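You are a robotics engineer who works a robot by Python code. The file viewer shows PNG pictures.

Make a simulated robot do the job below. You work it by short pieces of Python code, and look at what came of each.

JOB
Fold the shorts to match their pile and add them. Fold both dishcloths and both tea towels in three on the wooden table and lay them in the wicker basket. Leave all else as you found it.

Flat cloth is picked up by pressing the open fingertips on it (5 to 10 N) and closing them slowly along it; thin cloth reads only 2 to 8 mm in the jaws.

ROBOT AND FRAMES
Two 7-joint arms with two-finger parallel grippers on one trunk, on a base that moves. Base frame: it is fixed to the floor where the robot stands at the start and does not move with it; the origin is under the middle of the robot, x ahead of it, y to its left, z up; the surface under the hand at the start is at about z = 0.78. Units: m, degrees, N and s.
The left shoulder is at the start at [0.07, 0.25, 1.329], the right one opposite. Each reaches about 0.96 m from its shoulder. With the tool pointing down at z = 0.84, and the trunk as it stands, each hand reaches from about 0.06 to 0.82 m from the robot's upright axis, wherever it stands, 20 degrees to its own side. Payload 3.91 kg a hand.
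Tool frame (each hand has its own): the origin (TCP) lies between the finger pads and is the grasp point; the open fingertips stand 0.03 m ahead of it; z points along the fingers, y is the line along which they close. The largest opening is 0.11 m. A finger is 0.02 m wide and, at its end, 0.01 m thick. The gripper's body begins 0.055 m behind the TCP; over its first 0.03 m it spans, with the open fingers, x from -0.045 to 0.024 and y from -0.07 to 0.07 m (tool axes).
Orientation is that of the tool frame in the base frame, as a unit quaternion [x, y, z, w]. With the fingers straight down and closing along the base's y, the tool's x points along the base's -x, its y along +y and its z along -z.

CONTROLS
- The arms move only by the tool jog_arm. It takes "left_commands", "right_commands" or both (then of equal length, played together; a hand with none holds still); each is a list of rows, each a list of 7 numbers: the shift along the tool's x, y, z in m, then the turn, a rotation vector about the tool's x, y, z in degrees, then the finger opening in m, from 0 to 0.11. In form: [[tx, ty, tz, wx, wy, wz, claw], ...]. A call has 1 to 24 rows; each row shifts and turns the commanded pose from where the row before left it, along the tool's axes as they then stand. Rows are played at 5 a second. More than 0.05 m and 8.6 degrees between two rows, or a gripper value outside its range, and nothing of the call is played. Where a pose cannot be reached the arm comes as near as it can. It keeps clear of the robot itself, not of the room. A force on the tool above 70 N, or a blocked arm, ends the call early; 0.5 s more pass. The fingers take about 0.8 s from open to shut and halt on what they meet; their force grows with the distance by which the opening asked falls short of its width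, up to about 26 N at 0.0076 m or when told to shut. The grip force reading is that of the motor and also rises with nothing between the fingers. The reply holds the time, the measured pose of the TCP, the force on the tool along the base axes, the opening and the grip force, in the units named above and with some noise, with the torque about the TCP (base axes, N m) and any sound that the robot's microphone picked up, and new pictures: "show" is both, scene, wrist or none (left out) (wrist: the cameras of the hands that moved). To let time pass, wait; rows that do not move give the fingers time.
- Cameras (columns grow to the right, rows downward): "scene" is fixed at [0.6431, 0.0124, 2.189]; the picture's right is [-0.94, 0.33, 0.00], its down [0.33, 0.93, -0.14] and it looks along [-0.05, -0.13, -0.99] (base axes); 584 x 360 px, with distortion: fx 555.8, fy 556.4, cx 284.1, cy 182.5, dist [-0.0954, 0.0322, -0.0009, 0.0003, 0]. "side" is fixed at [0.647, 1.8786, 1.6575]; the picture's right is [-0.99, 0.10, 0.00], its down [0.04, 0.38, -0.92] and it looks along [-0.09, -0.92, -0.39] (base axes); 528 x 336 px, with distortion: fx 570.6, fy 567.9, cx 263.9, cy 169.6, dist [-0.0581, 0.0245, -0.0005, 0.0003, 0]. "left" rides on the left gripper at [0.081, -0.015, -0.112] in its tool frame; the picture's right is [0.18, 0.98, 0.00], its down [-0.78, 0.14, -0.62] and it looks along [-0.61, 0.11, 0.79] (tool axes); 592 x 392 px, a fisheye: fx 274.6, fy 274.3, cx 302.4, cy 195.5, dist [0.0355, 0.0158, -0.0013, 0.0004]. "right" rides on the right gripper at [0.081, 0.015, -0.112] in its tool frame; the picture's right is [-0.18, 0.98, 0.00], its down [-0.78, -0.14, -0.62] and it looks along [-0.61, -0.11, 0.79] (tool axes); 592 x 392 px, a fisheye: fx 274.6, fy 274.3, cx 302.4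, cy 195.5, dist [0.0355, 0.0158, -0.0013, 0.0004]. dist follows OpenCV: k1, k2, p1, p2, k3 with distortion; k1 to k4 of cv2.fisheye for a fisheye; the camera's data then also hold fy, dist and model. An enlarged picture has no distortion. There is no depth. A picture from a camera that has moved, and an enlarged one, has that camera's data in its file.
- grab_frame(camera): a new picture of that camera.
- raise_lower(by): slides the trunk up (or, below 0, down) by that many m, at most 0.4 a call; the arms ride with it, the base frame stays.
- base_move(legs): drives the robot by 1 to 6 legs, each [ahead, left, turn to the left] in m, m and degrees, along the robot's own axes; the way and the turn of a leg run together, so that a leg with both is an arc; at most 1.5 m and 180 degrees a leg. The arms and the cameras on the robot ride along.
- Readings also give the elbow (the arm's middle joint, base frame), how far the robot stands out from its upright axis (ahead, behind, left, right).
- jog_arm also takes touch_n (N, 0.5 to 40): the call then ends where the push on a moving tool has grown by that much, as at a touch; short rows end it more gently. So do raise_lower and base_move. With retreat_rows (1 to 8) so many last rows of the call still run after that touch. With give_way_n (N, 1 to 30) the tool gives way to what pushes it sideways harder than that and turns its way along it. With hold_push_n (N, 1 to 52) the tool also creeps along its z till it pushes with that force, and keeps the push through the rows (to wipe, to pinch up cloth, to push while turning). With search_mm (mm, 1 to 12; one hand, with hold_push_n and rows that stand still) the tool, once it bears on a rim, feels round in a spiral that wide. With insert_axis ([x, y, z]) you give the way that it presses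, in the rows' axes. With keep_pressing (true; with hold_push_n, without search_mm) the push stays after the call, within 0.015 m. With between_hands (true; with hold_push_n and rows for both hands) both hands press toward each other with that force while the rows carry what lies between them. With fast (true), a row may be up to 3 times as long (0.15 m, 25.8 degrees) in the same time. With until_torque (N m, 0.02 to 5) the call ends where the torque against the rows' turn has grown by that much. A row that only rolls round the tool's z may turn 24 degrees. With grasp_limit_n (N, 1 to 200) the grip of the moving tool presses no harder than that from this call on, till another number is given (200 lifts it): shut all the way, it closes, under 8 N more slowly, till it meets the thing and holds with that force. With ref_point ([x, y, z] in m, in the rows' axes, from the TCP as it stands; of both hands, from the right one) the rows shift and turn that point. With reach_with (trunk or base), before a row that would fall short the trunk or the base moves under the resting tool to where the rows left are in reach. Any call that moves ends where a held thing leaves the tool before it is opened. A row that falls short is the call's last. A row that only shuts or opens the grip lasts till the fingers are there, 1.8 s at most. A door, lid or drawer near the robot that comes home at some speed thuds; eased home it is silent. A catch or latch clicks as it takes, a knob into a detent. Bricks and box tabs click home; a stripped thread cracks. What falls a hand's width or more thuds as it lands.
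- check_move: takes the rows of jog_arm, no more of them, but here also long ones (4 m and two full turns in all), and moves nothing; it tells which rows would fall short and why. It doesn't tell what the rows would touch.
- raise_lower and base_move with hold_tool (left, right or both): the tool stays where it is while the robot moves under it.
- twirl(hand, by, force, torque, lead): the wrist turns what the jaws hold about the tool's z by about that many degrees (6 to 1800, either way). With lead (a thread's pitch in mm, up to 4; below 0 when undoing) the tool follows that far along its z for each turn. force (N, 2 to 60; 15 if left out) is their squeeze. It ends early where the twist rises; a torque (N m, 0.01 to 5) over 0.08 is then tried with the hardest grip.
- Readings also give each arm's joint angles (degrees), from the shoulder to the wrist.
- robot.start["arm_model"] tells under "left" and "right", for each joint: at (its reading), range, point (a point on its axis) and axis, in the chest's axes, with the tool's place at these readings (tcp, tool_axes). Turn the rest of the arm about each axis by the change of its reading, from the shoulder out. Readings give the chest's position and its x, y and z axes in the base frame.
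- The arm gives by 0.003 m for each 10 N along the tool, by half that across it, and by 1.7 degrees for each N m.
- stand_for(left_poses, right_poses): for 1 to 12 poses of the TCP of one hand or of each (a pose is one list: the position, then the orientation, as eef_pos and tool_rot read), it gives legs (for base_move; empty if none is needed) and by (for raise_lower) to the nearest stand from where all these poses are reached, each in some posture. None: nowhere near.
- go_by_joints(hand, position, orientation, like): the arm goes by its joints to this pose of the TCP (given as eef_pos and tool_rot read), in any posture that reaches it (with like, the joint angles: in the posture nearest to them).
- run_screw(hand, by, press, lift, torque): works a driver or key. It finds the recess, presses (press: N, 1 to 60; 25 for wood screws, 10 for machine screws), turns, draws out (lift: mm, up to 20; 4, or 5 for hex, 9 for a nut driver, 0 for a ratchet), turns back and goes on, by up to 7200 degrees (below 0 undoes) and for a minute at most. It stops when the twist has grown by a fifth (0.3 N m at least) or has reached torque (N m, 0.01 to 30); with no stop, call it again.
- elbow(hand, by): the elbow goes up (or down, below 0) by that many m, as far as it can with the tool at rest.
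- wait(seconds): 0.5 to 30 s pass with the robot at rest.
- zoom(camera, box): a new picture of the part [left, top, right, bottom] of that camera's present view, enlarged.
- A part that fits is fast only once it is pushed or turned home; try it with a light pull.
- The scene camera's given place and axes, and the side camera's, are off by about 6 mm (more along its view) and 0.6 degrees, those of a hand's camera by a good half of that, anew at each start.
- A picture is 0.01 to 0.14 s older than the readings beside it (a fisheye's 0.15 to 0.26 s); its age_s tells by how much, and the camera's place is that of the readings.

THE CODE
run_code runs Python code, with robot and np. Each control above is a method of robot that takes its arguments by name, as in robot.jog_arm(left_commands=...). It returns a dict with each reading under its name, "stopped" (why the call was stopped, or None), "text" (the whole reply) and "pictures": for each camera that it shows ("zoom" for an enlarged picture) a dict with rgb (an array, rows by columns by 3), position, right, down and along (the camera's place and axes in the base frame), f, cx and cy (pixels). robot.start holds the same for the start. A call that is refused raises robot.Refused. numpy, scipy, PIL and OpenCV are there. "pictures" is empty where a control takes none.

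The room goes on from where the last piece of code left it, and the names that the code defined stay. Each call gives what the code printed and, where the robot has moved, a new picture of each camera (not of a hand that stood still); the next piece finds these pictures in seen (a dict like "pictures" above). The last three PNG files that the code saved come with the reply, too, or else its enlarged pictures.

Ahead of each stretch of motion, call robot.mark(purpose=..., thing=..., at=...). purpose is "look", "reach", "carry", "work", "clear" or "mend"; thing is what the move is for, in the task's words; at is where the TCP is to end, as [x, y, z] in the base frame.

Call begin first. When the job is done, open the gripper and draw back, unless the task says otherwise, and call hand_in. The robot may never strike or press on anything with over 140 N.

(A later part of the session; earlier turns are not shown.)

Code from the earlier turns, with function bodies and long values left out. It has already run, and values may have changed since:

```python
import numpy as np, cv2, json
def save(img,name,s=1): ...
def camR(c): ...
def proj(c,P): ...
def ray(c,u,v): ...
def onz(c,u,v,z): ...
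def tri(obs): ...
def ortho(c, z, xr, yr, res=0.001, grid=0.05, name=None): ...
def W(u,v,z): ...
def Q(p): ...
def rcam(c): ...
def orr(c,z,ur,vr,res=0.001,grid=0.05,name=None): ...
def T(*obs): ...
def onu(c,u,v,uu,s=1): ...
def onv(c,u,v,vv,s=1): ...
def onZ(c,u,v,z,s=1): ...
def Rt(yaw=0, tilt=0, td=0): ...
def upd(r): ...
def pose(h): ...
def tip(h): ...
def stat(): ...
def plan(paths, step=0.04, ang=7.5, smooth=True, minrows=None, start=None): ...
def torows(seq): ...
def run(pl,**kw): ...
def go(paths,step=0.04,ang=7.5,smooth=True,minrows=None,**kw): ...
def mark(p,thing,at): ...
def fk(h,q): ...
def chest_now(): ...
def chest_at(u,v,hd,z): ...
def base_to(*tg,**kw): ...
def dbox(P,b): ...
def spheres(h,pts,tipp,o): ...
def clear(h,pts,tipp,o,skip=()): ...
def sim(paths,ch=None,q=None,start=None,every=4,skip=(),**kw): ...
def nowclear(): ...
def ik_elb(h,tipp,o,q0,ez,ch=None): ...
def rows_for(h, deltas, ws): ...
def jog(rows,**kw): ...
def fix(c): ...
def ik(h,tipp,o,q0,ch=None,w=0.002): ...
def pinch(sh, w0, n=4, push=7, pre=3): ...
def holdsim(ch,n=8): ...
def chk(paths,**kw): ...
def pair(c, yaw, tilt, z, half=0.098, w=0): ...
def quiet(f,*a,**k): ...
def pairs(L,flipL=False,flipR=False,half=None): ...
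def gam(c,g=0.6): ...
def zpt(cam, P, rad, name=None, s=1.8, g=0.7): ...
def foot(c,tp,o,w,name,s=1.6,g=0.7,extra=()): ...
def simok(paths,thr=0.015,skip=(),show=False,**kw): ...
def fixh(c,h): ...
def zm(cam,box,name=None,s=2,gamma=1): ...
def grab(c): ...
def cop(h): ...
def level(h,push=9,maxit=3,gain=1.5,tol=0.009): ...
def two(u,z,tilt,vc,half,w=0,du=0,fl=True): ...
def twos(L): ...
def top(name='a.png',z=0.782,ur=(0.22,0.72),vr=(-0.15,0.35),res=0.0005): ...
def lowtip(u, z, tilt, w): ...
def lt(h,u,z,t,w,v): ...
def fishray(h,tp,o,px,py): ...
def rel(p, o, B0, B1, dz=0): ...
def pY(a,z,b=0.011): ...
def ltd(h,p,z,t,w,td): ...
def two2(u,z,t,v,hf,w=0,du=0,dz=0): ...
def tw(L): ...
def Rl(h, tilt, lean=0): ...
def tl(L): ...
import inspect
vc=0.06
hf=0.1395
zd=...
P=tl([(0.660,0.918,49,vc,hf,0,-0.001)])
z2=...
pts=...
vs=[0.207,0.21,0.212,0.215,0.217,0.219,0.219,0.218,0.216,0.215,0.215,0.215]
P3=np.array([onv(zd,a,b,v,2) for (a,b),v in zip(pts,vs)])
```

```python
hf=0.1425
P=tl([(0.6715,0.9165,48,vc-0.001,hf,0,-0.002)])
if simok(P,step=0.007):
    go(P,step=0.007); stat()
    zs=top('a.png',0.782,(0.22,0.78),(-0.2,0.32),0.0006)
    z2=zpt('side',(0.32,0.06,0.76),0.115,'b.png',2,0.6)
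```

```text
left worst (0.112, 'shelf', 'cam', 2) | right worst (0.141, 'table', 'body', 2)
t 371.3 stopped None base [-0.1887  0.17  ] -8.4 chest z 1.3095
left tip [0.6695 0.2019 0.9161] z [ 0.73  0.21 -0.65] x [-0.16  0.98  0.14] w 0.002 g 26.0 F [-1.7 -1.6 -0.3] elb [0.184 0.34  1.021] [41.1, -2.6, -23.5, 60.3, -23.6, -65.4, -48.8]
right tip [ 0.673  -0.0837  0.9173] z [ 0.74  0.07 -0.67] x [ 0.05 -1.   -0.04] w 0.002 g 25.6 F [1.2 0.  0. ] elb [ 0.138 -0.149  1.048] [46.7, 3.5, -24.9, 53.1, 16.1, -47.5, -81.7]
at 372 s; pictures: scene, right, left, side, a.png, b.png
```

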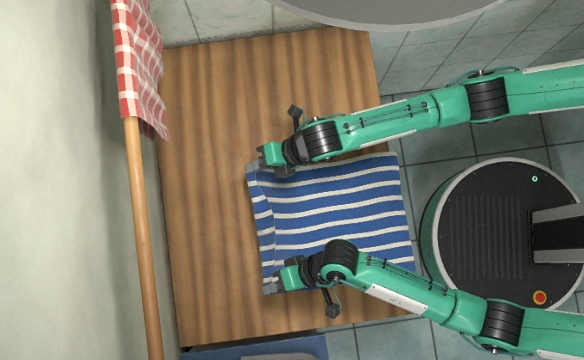

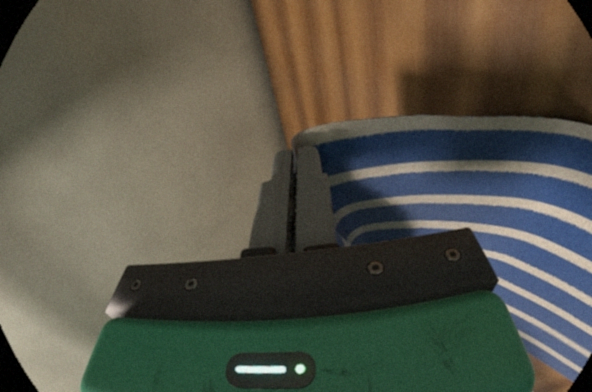

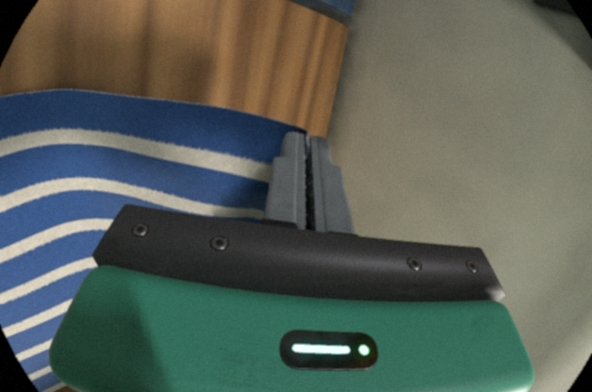

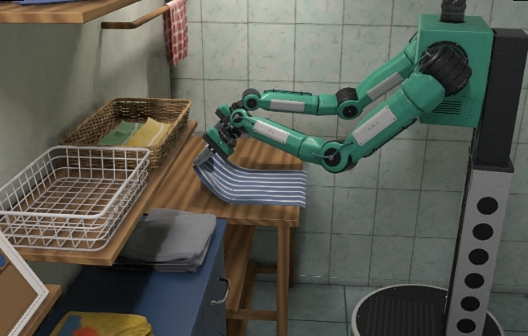

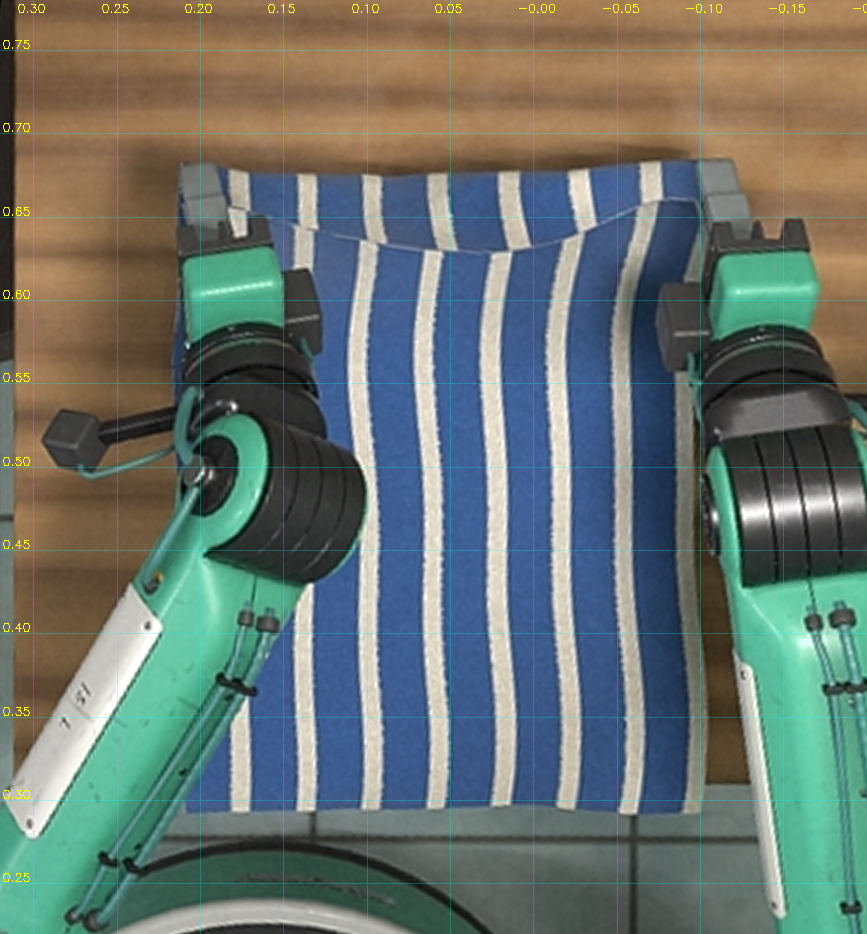

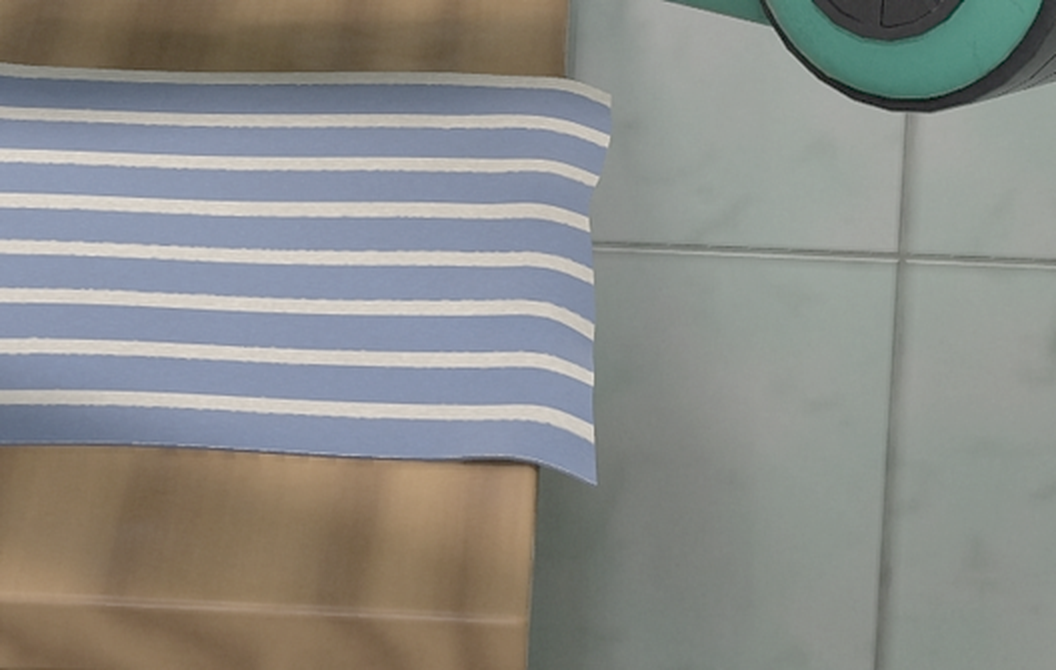

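```python
P=tl([(0.61,0.907,47,0.058,hf,0,-0.001),(0.54,0.852,45,0.057,hf,0,0),(0.474,0.796,44,0.056,hf,0,0)])
if simok(P,step=0.018,skip=('table',)):
    mark('work','blue striped tea towel',(0.474,0.056,0.796)); go(P,step=0.018); stat()
    zs=top('a.png',0.782,(0.22,0.72),(-0.2,0.32),0.0006)
    z2=zpt('side',(0.48,0.06,0.80),0.15,'b.png',2,0.6)
```

```text
left worst (0.114, 'shelf', 'cam', 0) | right worst (0.185, 'towels', 'body', 0)
t 375.9 stopped None base [-0.1887  0.17  ] -8.4 chest z 1.3092
left tip [0.4721 0.1992 0.7973] z [ 0.67  0.21 -0.71] x [-0.14  0.98  0.15] w 0.002 g 25.6 F [-1.4 -1.4 -0.1] elb [0.029 0.381 0.927] [14.5, 0.2, -29.5, 85.0, -30.2, -72.0, -43.7]
right tip [ 0.4736 -0.0856  0.7954] z [ 0.69  0.08 -0.72] x [ 0.05 -1.   -0.06] w 0.002 g 25.7 F [ 1.   0.3 -0.3] elb [-0.042 -0.185  0.939] [16.7, 12.4, -24.1, 85.1, 10.9, -51.8, -75.4]
at 376 s; pictures: scene, right, left, side, a.png, b.png
```

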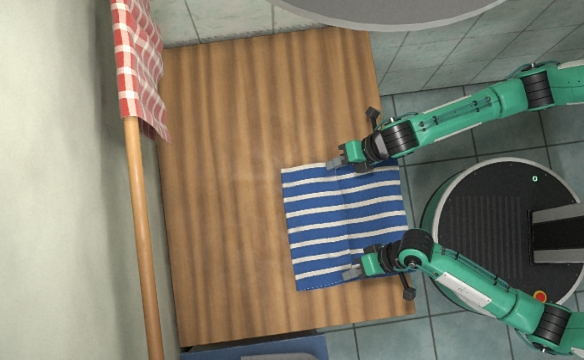

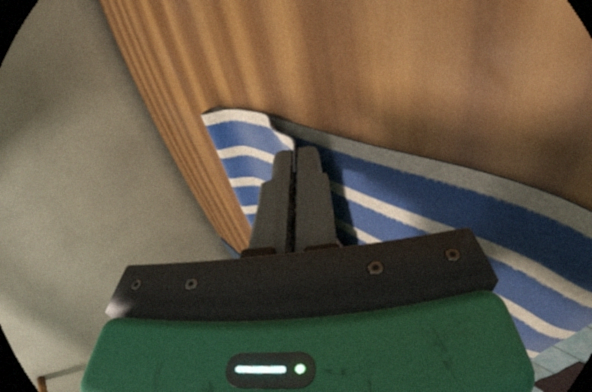

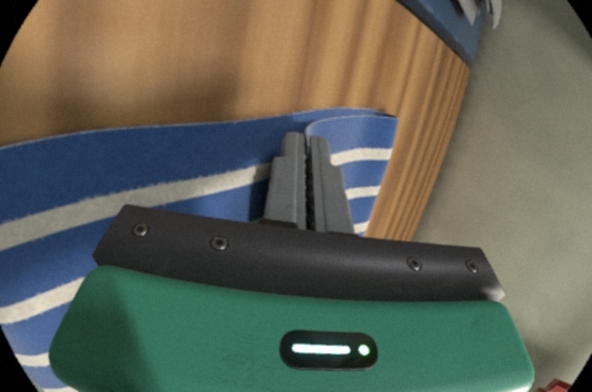

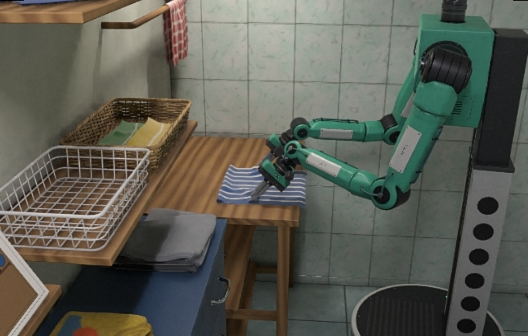

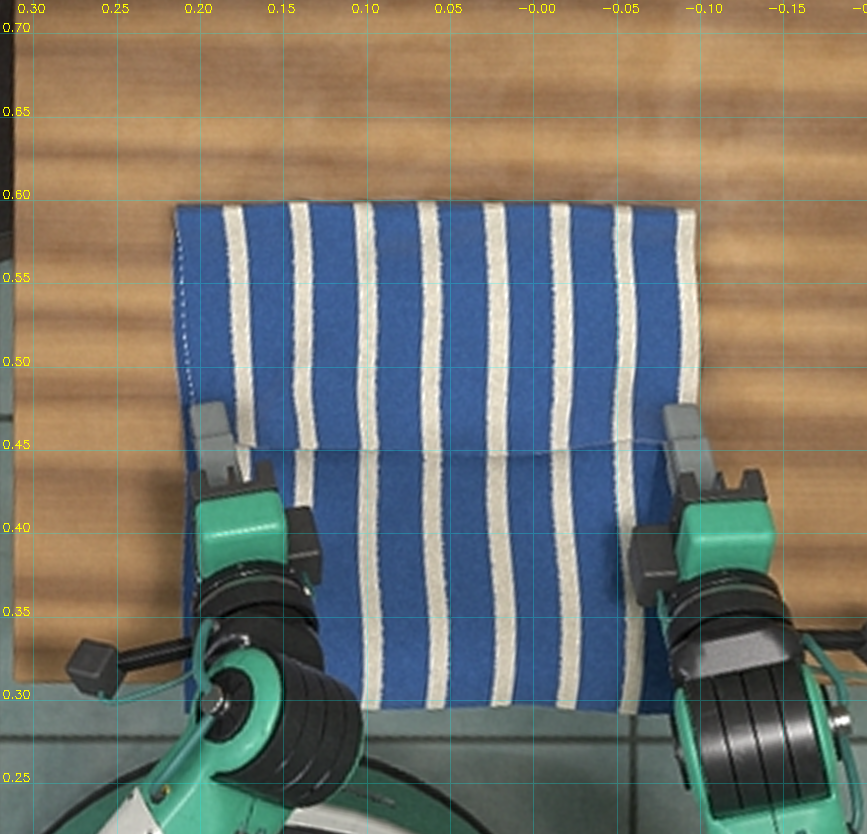

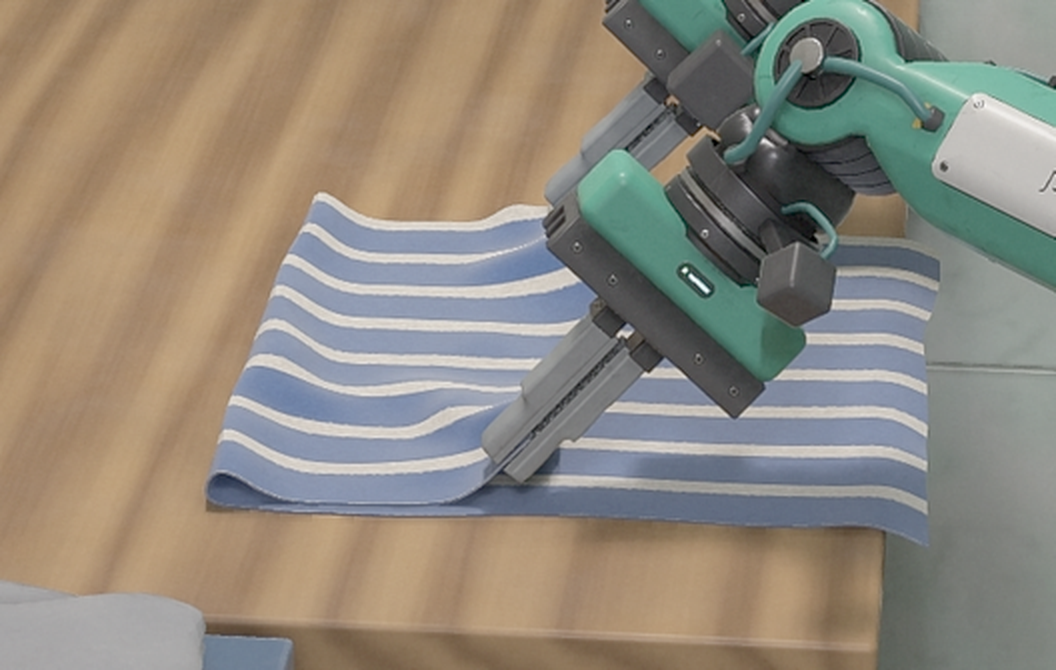

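```python
P1=tl([(0.4745,0.795,44,0.0565,0.146,0),(0.4775,0.7995,44,0.0565,0.146,0.016),(0.4775,0.7995,44,0.0565,0.146,0.016)])
vc=0.053; hs=0.147
A=tl([(0.44,0.808,46,0.056,0.146,0.02)]); B=twos([(0.295,0.820,68,vc,hs,0.045),(0.268,0.79,88,vc,hs,0.06),(0.272,0.763,100,vc,hs,0.06)])
P2={h:A[h]+B[h] for h in A}
go(P1,minrows=[1,2,1])
if simok(P2,skip=('table',),step=[0.015,0.035,0.02,0.02]):
    mark('reach','blue striped tea towel',(0.272,vc,0.763)); go(P2,step=[0.015,0.035,0.02,0.02]); stat()
    zs=top('a.png',0.782,(0.22,0.72),(-0.2,0.32),0.0006)
    z2=zpt('side',(0.40,0.06,0.79),0.15,'b.png',2,0.6)
```

```text
left worst (0.191, 'cab', 'body', 0) | right worst (0.205, 'swall', 'elbow', 3)
t 380.2 stopped None base [-0.1887  0.17  ] -8.4 chest z 1.3097
left tip [0.2712 0.2002 0.7639] z [ 0.99 -0.    0.17] x [ 0.01  1.   -0.01] w 0.0599 g 0.0 F [-1.8 -1.1 -0.3] elb [-0.109  0.475  0.916] [-6.6, 11.6, -51.3, 75.5, -112.1, -68.6, 35.5]
right tip [ 0.2723 -0.0929  0.7622] z [ 0.98 -0.01  0.18] x [-0.01 -1.    0.  ] w 0.0599 g 0.1 F [0.8 0.7 0.6] elb [-0.252 -0.034  0.924] [-17.4, -5.8, 3.3, 78.1, -20.8, 41.0, -76.5]
at 380 s; pictures: scene, right, left, side, a.png, b.png
```

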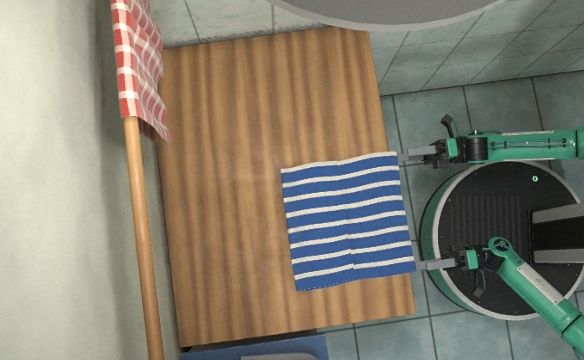

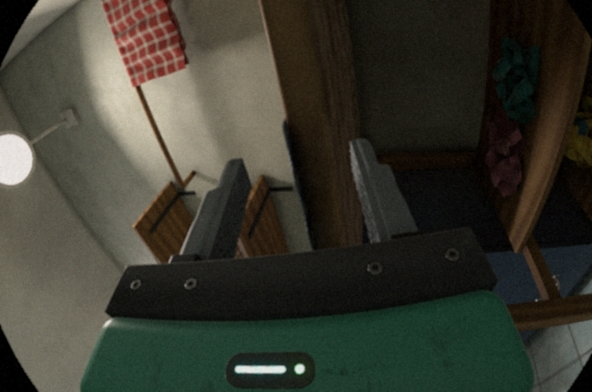

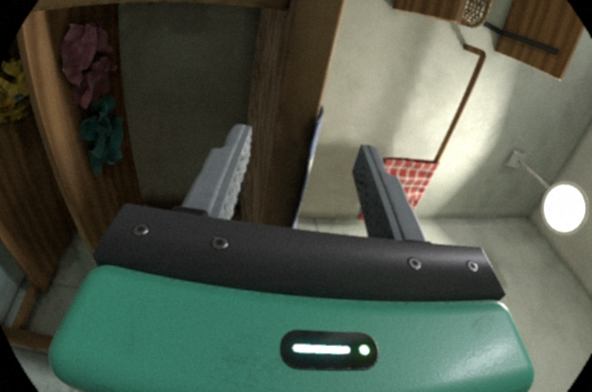

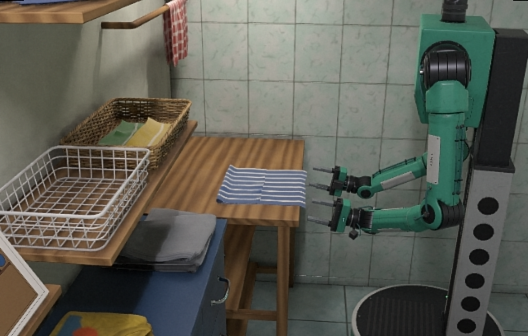

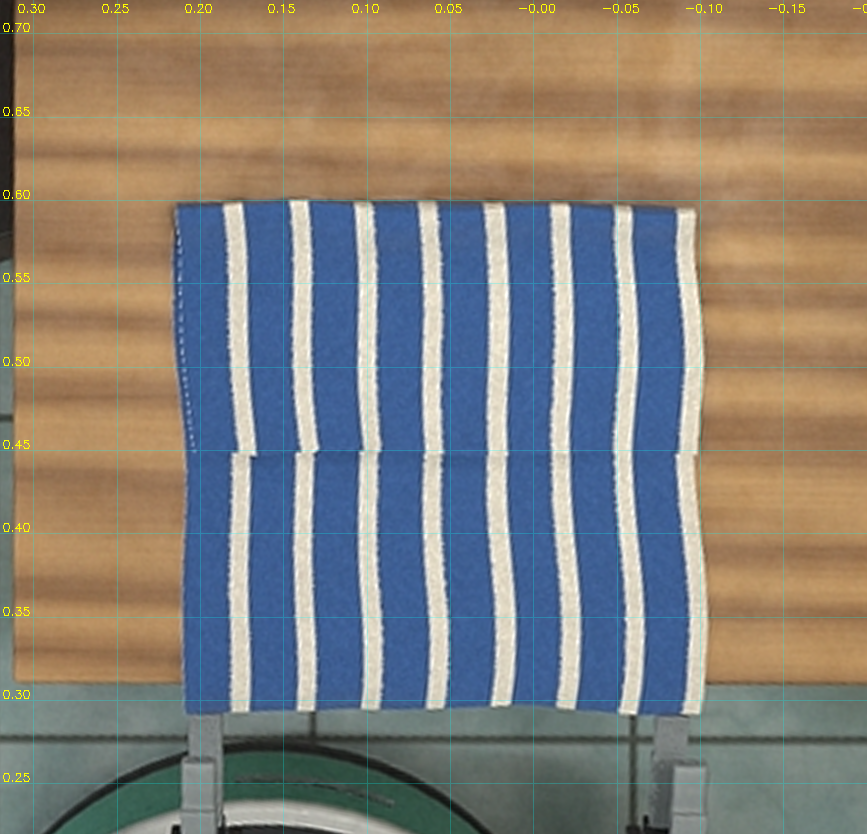

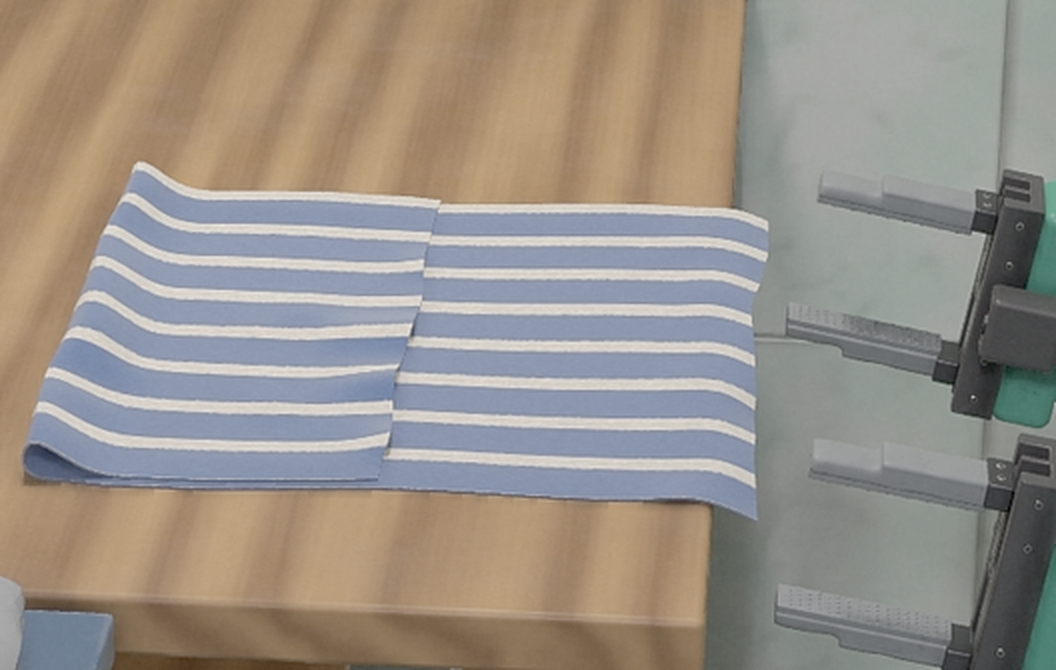

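```python
L=[(0.2995,0.748,98,0.056),(0.3015,0.768,95,0.04),(0.302,0.7765,93,0.02),(0.302,0.779,92,0.008),(0.302,0.7795,92,0.0)]
P={'left':[lt('left',u+0.0025,z,t,w,0.199) for u,z,t,w in L],'right':[lt('right',u,z,t,w,-0.0915) for u,z,t,w in L]}
print(chk(P,step=0.012))
mark('reach','blue striped tea towel',(0.302,vc,0.78)); go(P,step=0.012,minrows=[2,2,2,2,1])
jog({h:[[0,0,0,0,0,0,0]] for h in ('left','right')}); stat()
zl=zm('left',(230,80,380,220),'a.png',1.2,0.5); zr=zm('right',(220,90,370,230),'b.png',1.2,0.5)
z2=zpt('side',(0.32,0.06,0.78),0.115,'c.png',2,0.6)
```

```text
every row is in reach
t 382.9 stopped None base [-0.1887  0.17  ] -8.4 chest z 1.3098
left tip [0.3041 0.1991 0.7797] z [1.   0.   0.04] x [-0.  1.  0.] w 0.002 g 26.2 F [-1.8 -1.1  2. ] elb [-0.11   0.479  0.917] [-7.1, 11.9, -47.0, 83.6, -102.7, -58.9, 25.1]
right tip [ 0.3021 -0.0915  0.7802] z [1.   0.   0.04] x [ 0. -1.  0.] w 0.002 g 25.0 F [1.3 0.3 0.4] elb [-0.254 -0.049  0.923] [-17.4, -3.6, -0.6, 86.5, -23.1, 24.2, -72.0]
at 383 s; pictures: scene, right, left, side, a.png, b.png, c.png
```

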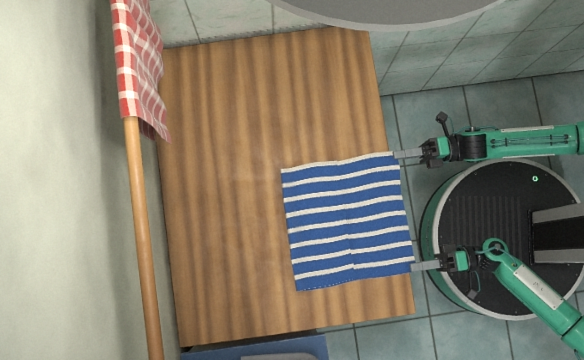

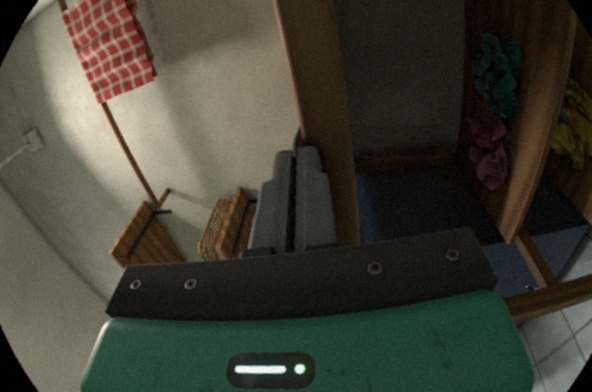

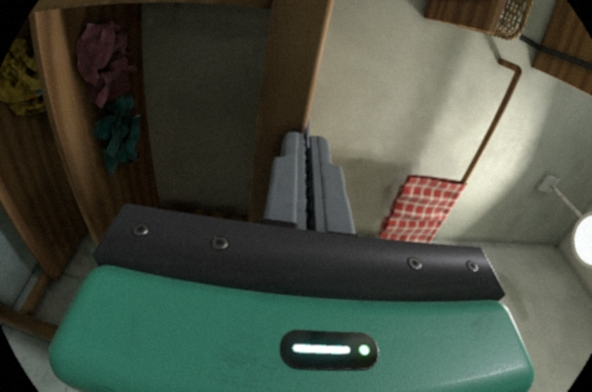

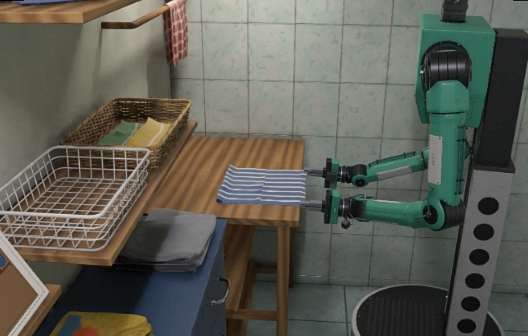

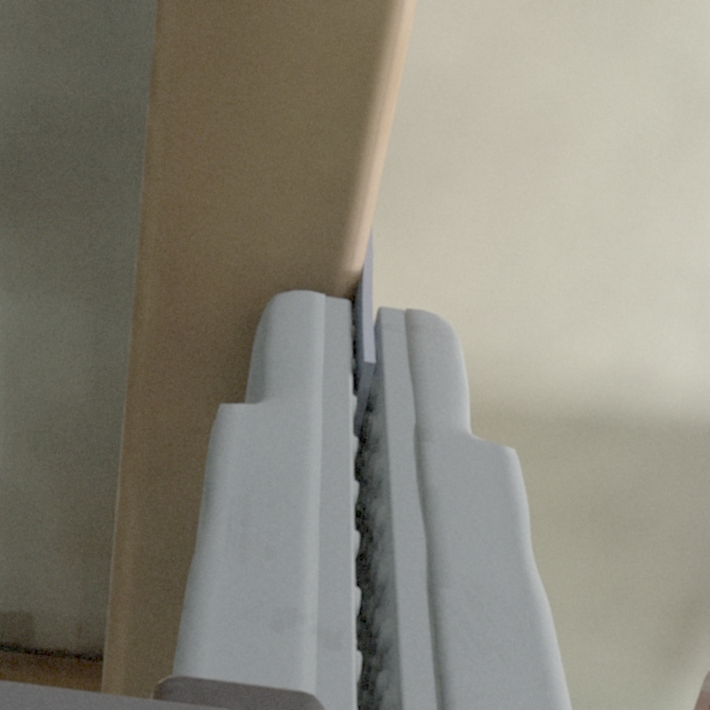

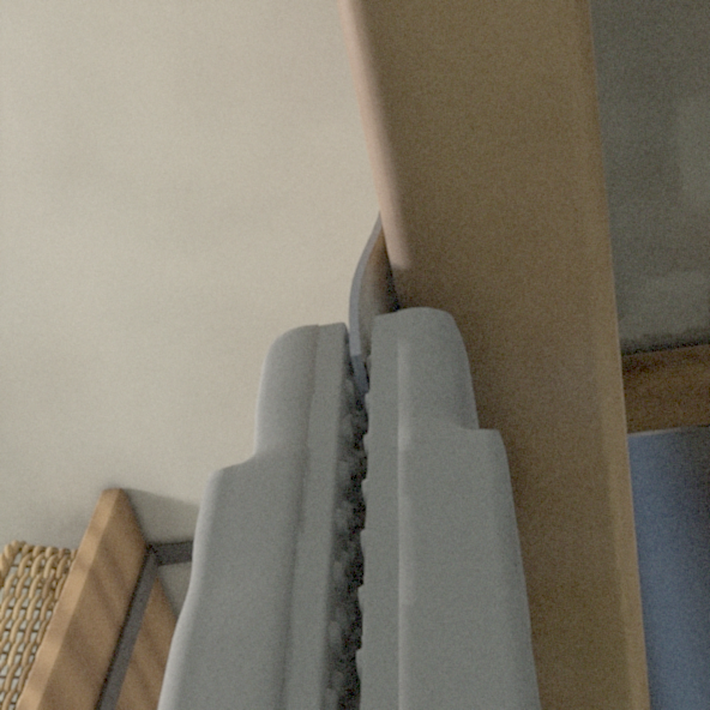

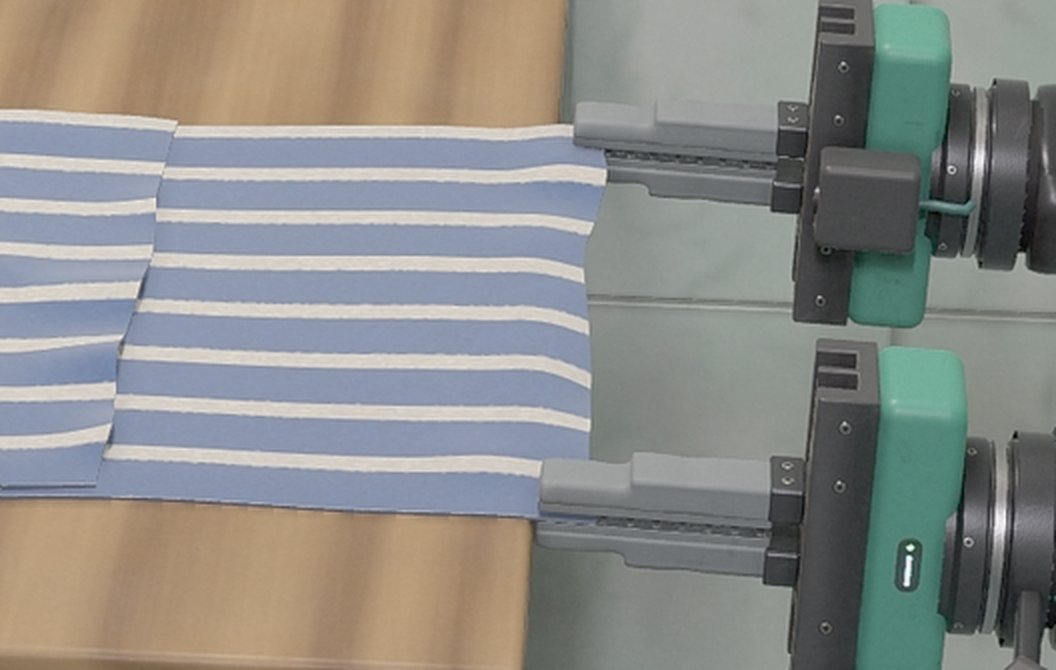

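```python
vc=0.054; hs=0.145
P=twos([(0.27,0.787,89,vc,hs,0,0.001),(0.150,0.797,82,vc+0.001,hs,0,0.001)])
if simok(P,skip=('table',),step=0.02):
    mark('work','blue striped tea towel',(0.15,vc,0.797)); go(P,step=0.02); stat()
    zs=top('a.png',0.782,(0.1,0.55),(-0.2,0.32),0.0006)
    z2=zpt('side',(0.30,0.06,0.79),0.15,'b.png',2,0.6)
```

```text
left worst (0.327, 'handles', 'body', 0) | right worst (0.264, 'swall', 'cam', 0)
t 385.9 stopped None base [-0.1887  0.17  ] -8.4 chest z 1.3098
left tip [0.1515 0.1995 0.7967] z [ 0.99  0.   -0.14] x [0.   1.   0.01] w 0.002 g 25.9 F [-1.5 -1.3 -0.2] elb [-0.226  0.511  0.95 ] [-25.0, 14.3, -50.2, 100.4, -100.2, -61.2, 13.4]
right tip [ 0.1491 -0.0903  0.797 ] z [ 0.99  0.   -0.14] x [ 0. -1. -0.] w 0.002 g 26.3 F [1.5 0.4 0.5] elb [-0.4   -0.056  0.991] [-40.1, 0.5, -2.1, 107.0, -24.0, 16.3, -68.5]
at 386 s; pictures: scene, right, left, side, a.png, b.png
```

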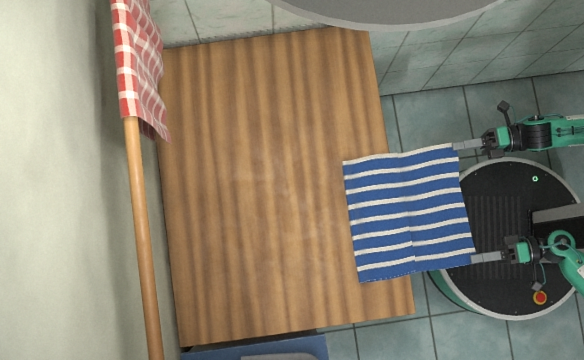

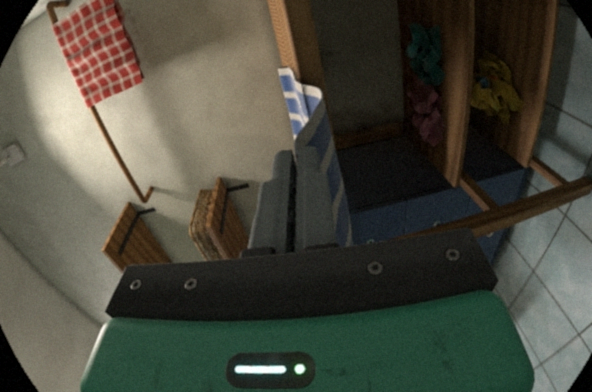

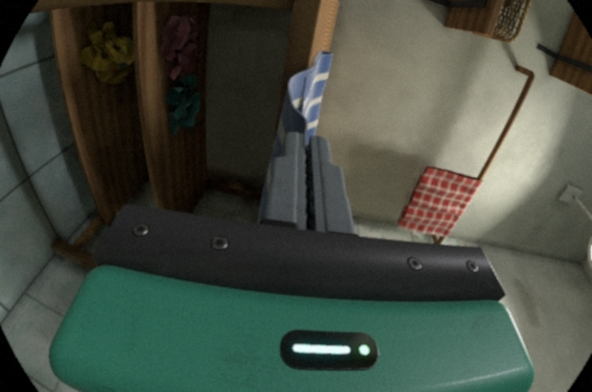

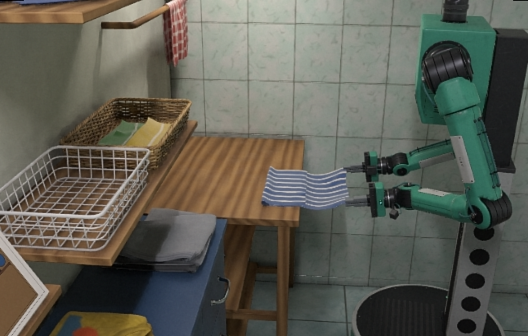

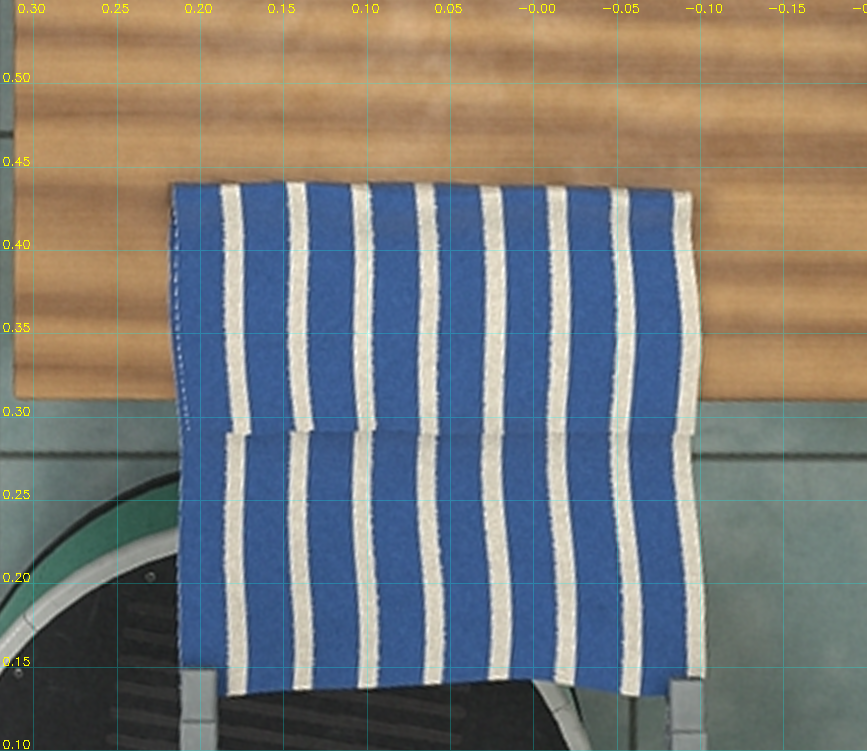

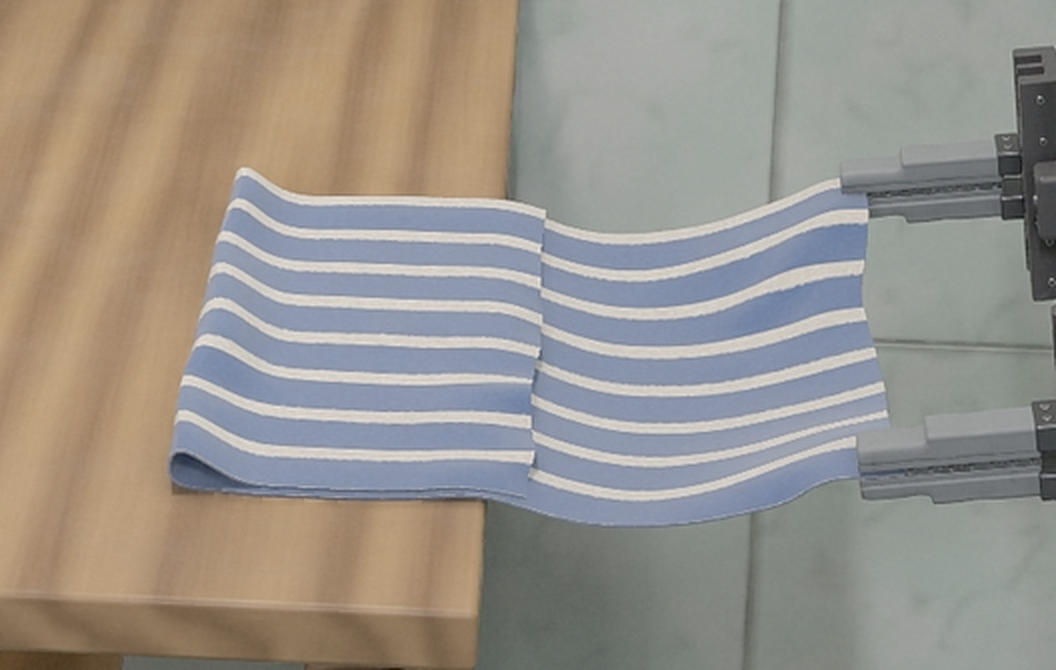

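```python
vc=0.0565
P=twos([(0.177,0.846,72,0.055,hs,0,0.001),(0.222,0.889,56,0.056,hs,0,0.001),(0.283,0.906,35,vc,hs,0,0.001),(0.35,0.862,10,vc,hs,0,0.0),(0.404,0.805,-10,0.057,hs,0,-0.001)])
if simok(P,skip=('table',),step=0.018):
    mark('work','blue striped tea towel',(0.404,vc,0.805)); go(P,step=0.018); stat()
    zs=top('a.png',0.782,(0.2,0.55),(-0.2,0.32),0.0006)
    z2=zpt('side',(0.36,0.06,0.79),0.13,'b.png',2,0.6)
```

```text
left worst (0.152, 'cab', 'body', 22) | right worst (0.212, 'swall', 'elbow', 10)
t 391.4 stopped None base [-0.1887  0.17  ] -8.4 chest z 1.3096
left tip [0.4034 0.2023 0.8052] z [-0.17 -0.   -0.98] x [-0.  1. -0.] w 0.002 g 26.4 F [-0.5 -0.2  0.1] elb [0.09  0.316 0.962] [25.4, -8.7, -7.2, 76.5, -1.5, -112.1, -71.2]
right tip [ 0.4056 -0.0887  0.8043] z [-0.17 -0.01 -0.98] x [ 0.   -1.    0.01] w 0.002 g 25.9 F [-0.6  0.1 -0.1] elb [ 0.076 -0.144  0.99 ] [34.3, 4.0, -21.5, 67.0, 16.7, -107.9, -80.0]
at 391 s; pictures: scene, right, left, side, a.png, b.png
```

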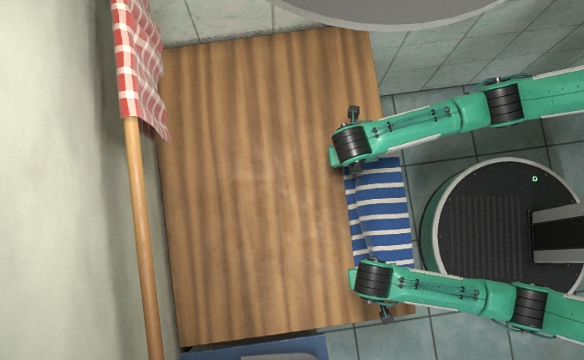

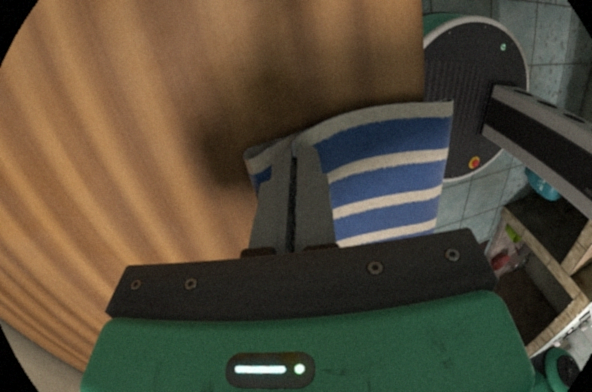

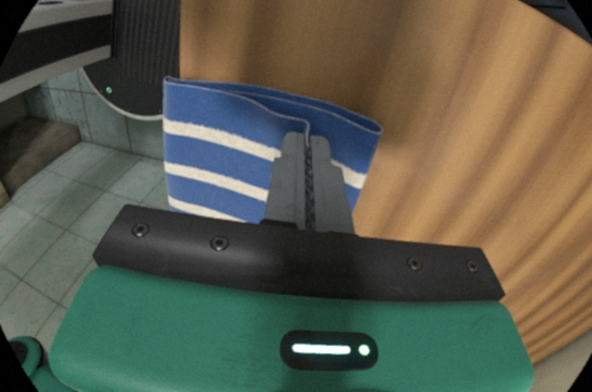

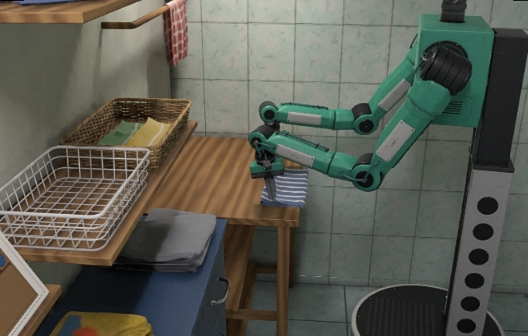

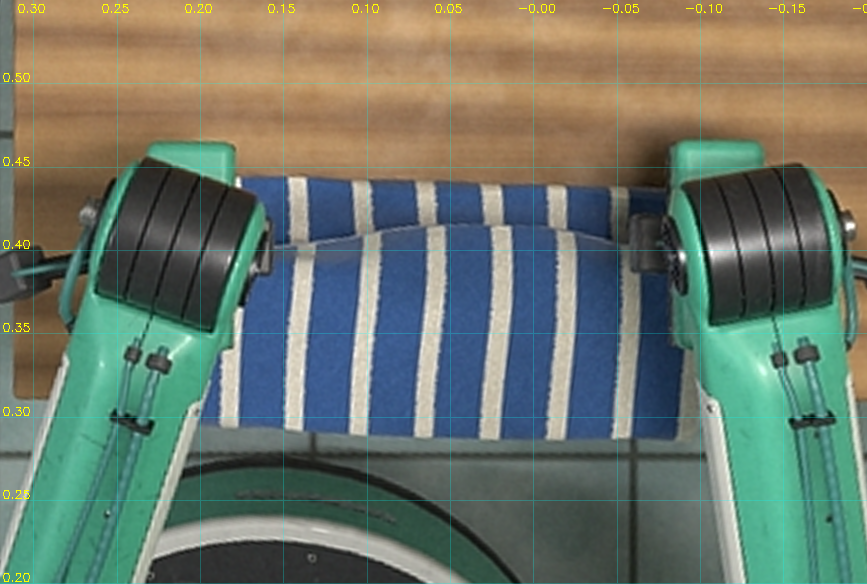

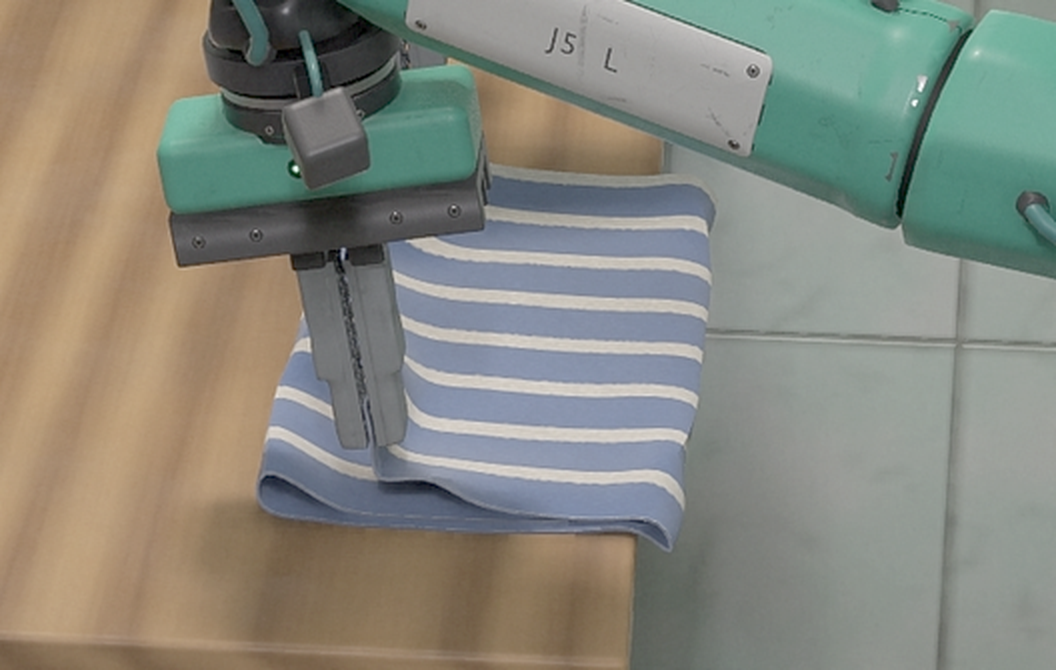

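```python
P1=twos([(0.404,0.801,-12,0.057,hs,0,-0.001),(0.405,0.802,-12,0.057,hs,0.018,-0.001),(0.405,0.802,-12,0.057,hs,0.018,-0.001)])
go(P1,minrows=[1,2,1])
vc=0.0585; hs=0.145
P2=twos([(0.418,0.808,-12,0.057,hs,0.018,0),(0.44,0.824,-8,0.057,hs,0.02,0),(0.42,0.862,10,vc,hs,0.03,0),(0.33,0.862,45,vc,hs,0.045,0),(0.284,0.832,72,vc,hs,0.06,0),(0.262,0.795,92,vc,hs,0.064,0),(0.270,0.772,101,vc,hs,0.064,0)])
st=[0.008,0.014,0.025,0.035,0.03,0.022,0.018]
if simok(P2,skip=('table',),step=st):
    mark('reach','blue striped tea towel',(0.27,vc,0.772)); go(P2,step=st); stat()
    zs=top('a.png',0.782,(0.2,0.55),(-0.2,0.32),0.0006)
    z2=zpt('side',(0.34,0.06,0.78),0.13,'b.png',2,0.6)
```

```text
left worst (0.144, 'shelf', 'wrist', 4) | right worst (0.195, 'swall', 'elbow', 12)
t 398.5 stopped None base [-0.1887  0.17  ] -8.4 chest z 1.3098
left tip [0.2699 0.2043 0.7717] z [ 0.98 -0.01  0.19] x [ 0.01  1.   -0.  ] w 0.0629 g 0.1 F [-1.3 -1.1 -0.2] elb [-0.142  0.459  0.917] [-11.3, 8.3, -42.5, 76.6, -122.0, -63.4, 38.4]
right tip [ 0.2705 -0.0861  0.7715] z [ 0.98 -0.    0.19] x [-0. -1. -0.] w 0.0629 g 0.0 F [1.3 0.5 0.7] elb [-0.254 -0.022  0.927] [-18.0, -7.6, 4.6, 79.6, -24.1, 41.5, -74.3]
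at 398 s; pictures: scene, right, left, side, a.png, b.png
```

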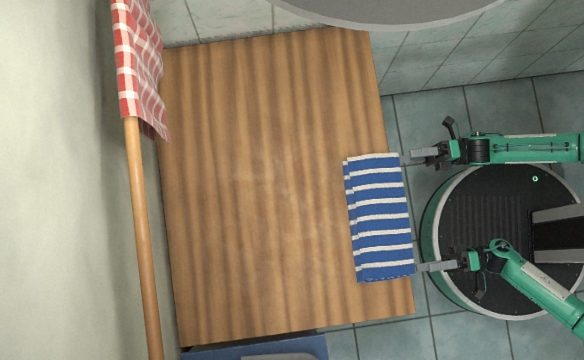

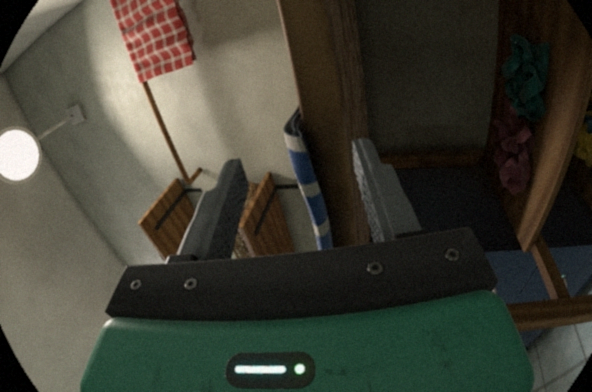

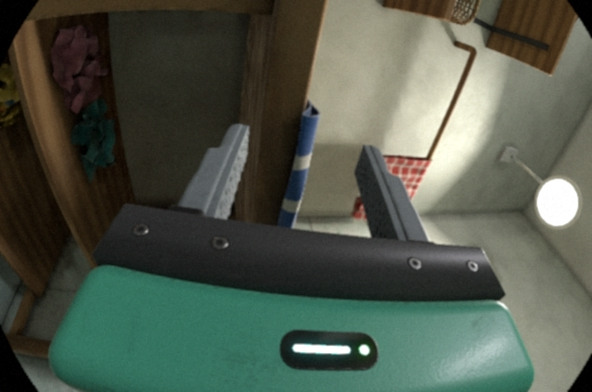

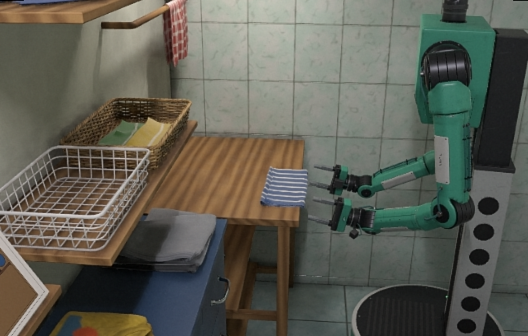

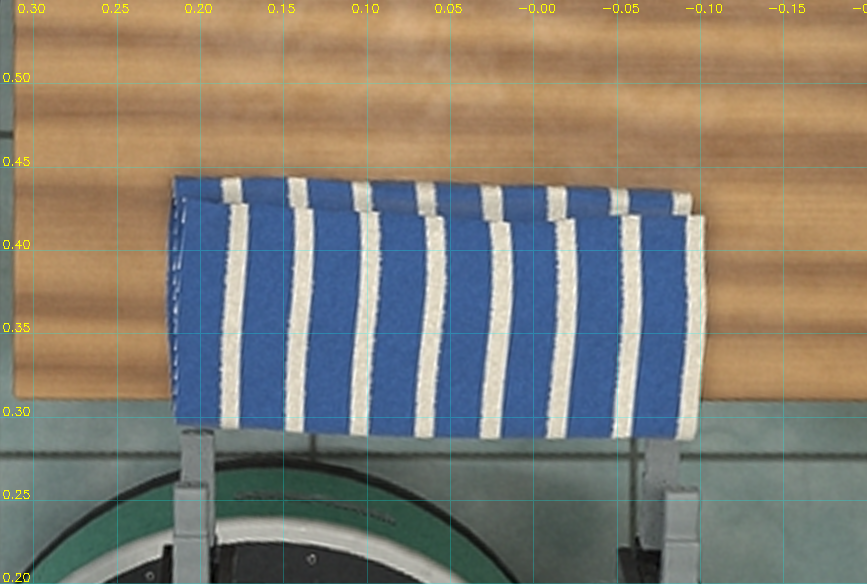

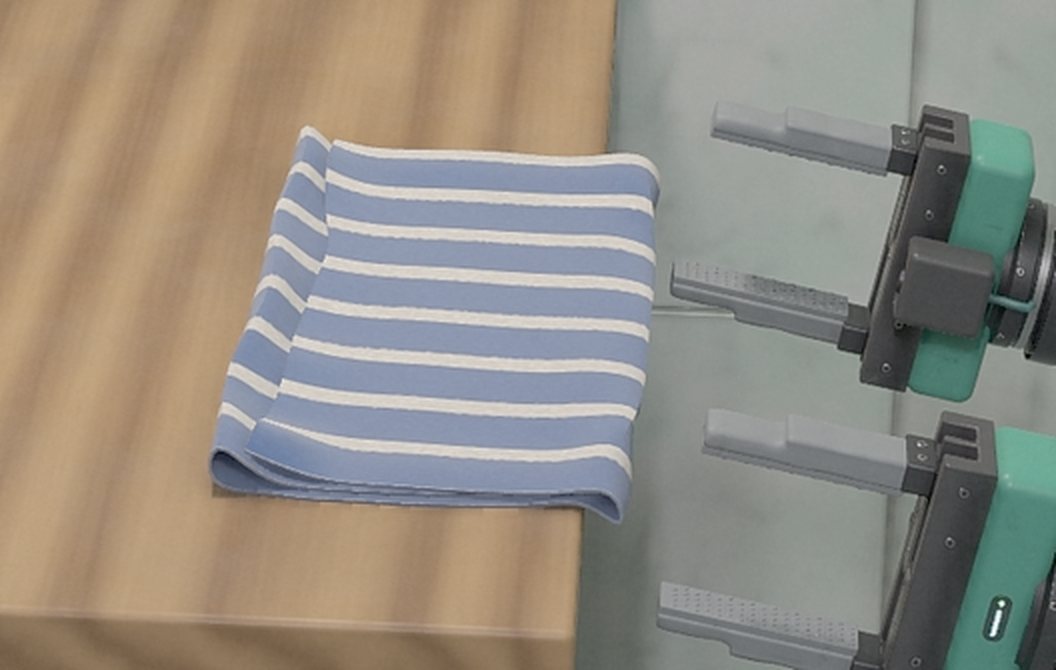

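```python
zl=zm('left',(275,85,345,155),'a.png',1.3,0.45); zr=zm('right',(260,90,330,160),'b.png',1.3,0.45)
z2=zpt('side',(0.305,0.215,0.78),0.06,'c.png',2,0.6)
```

```text
at 398 s; pictures: a.png, b.png, c.png
```

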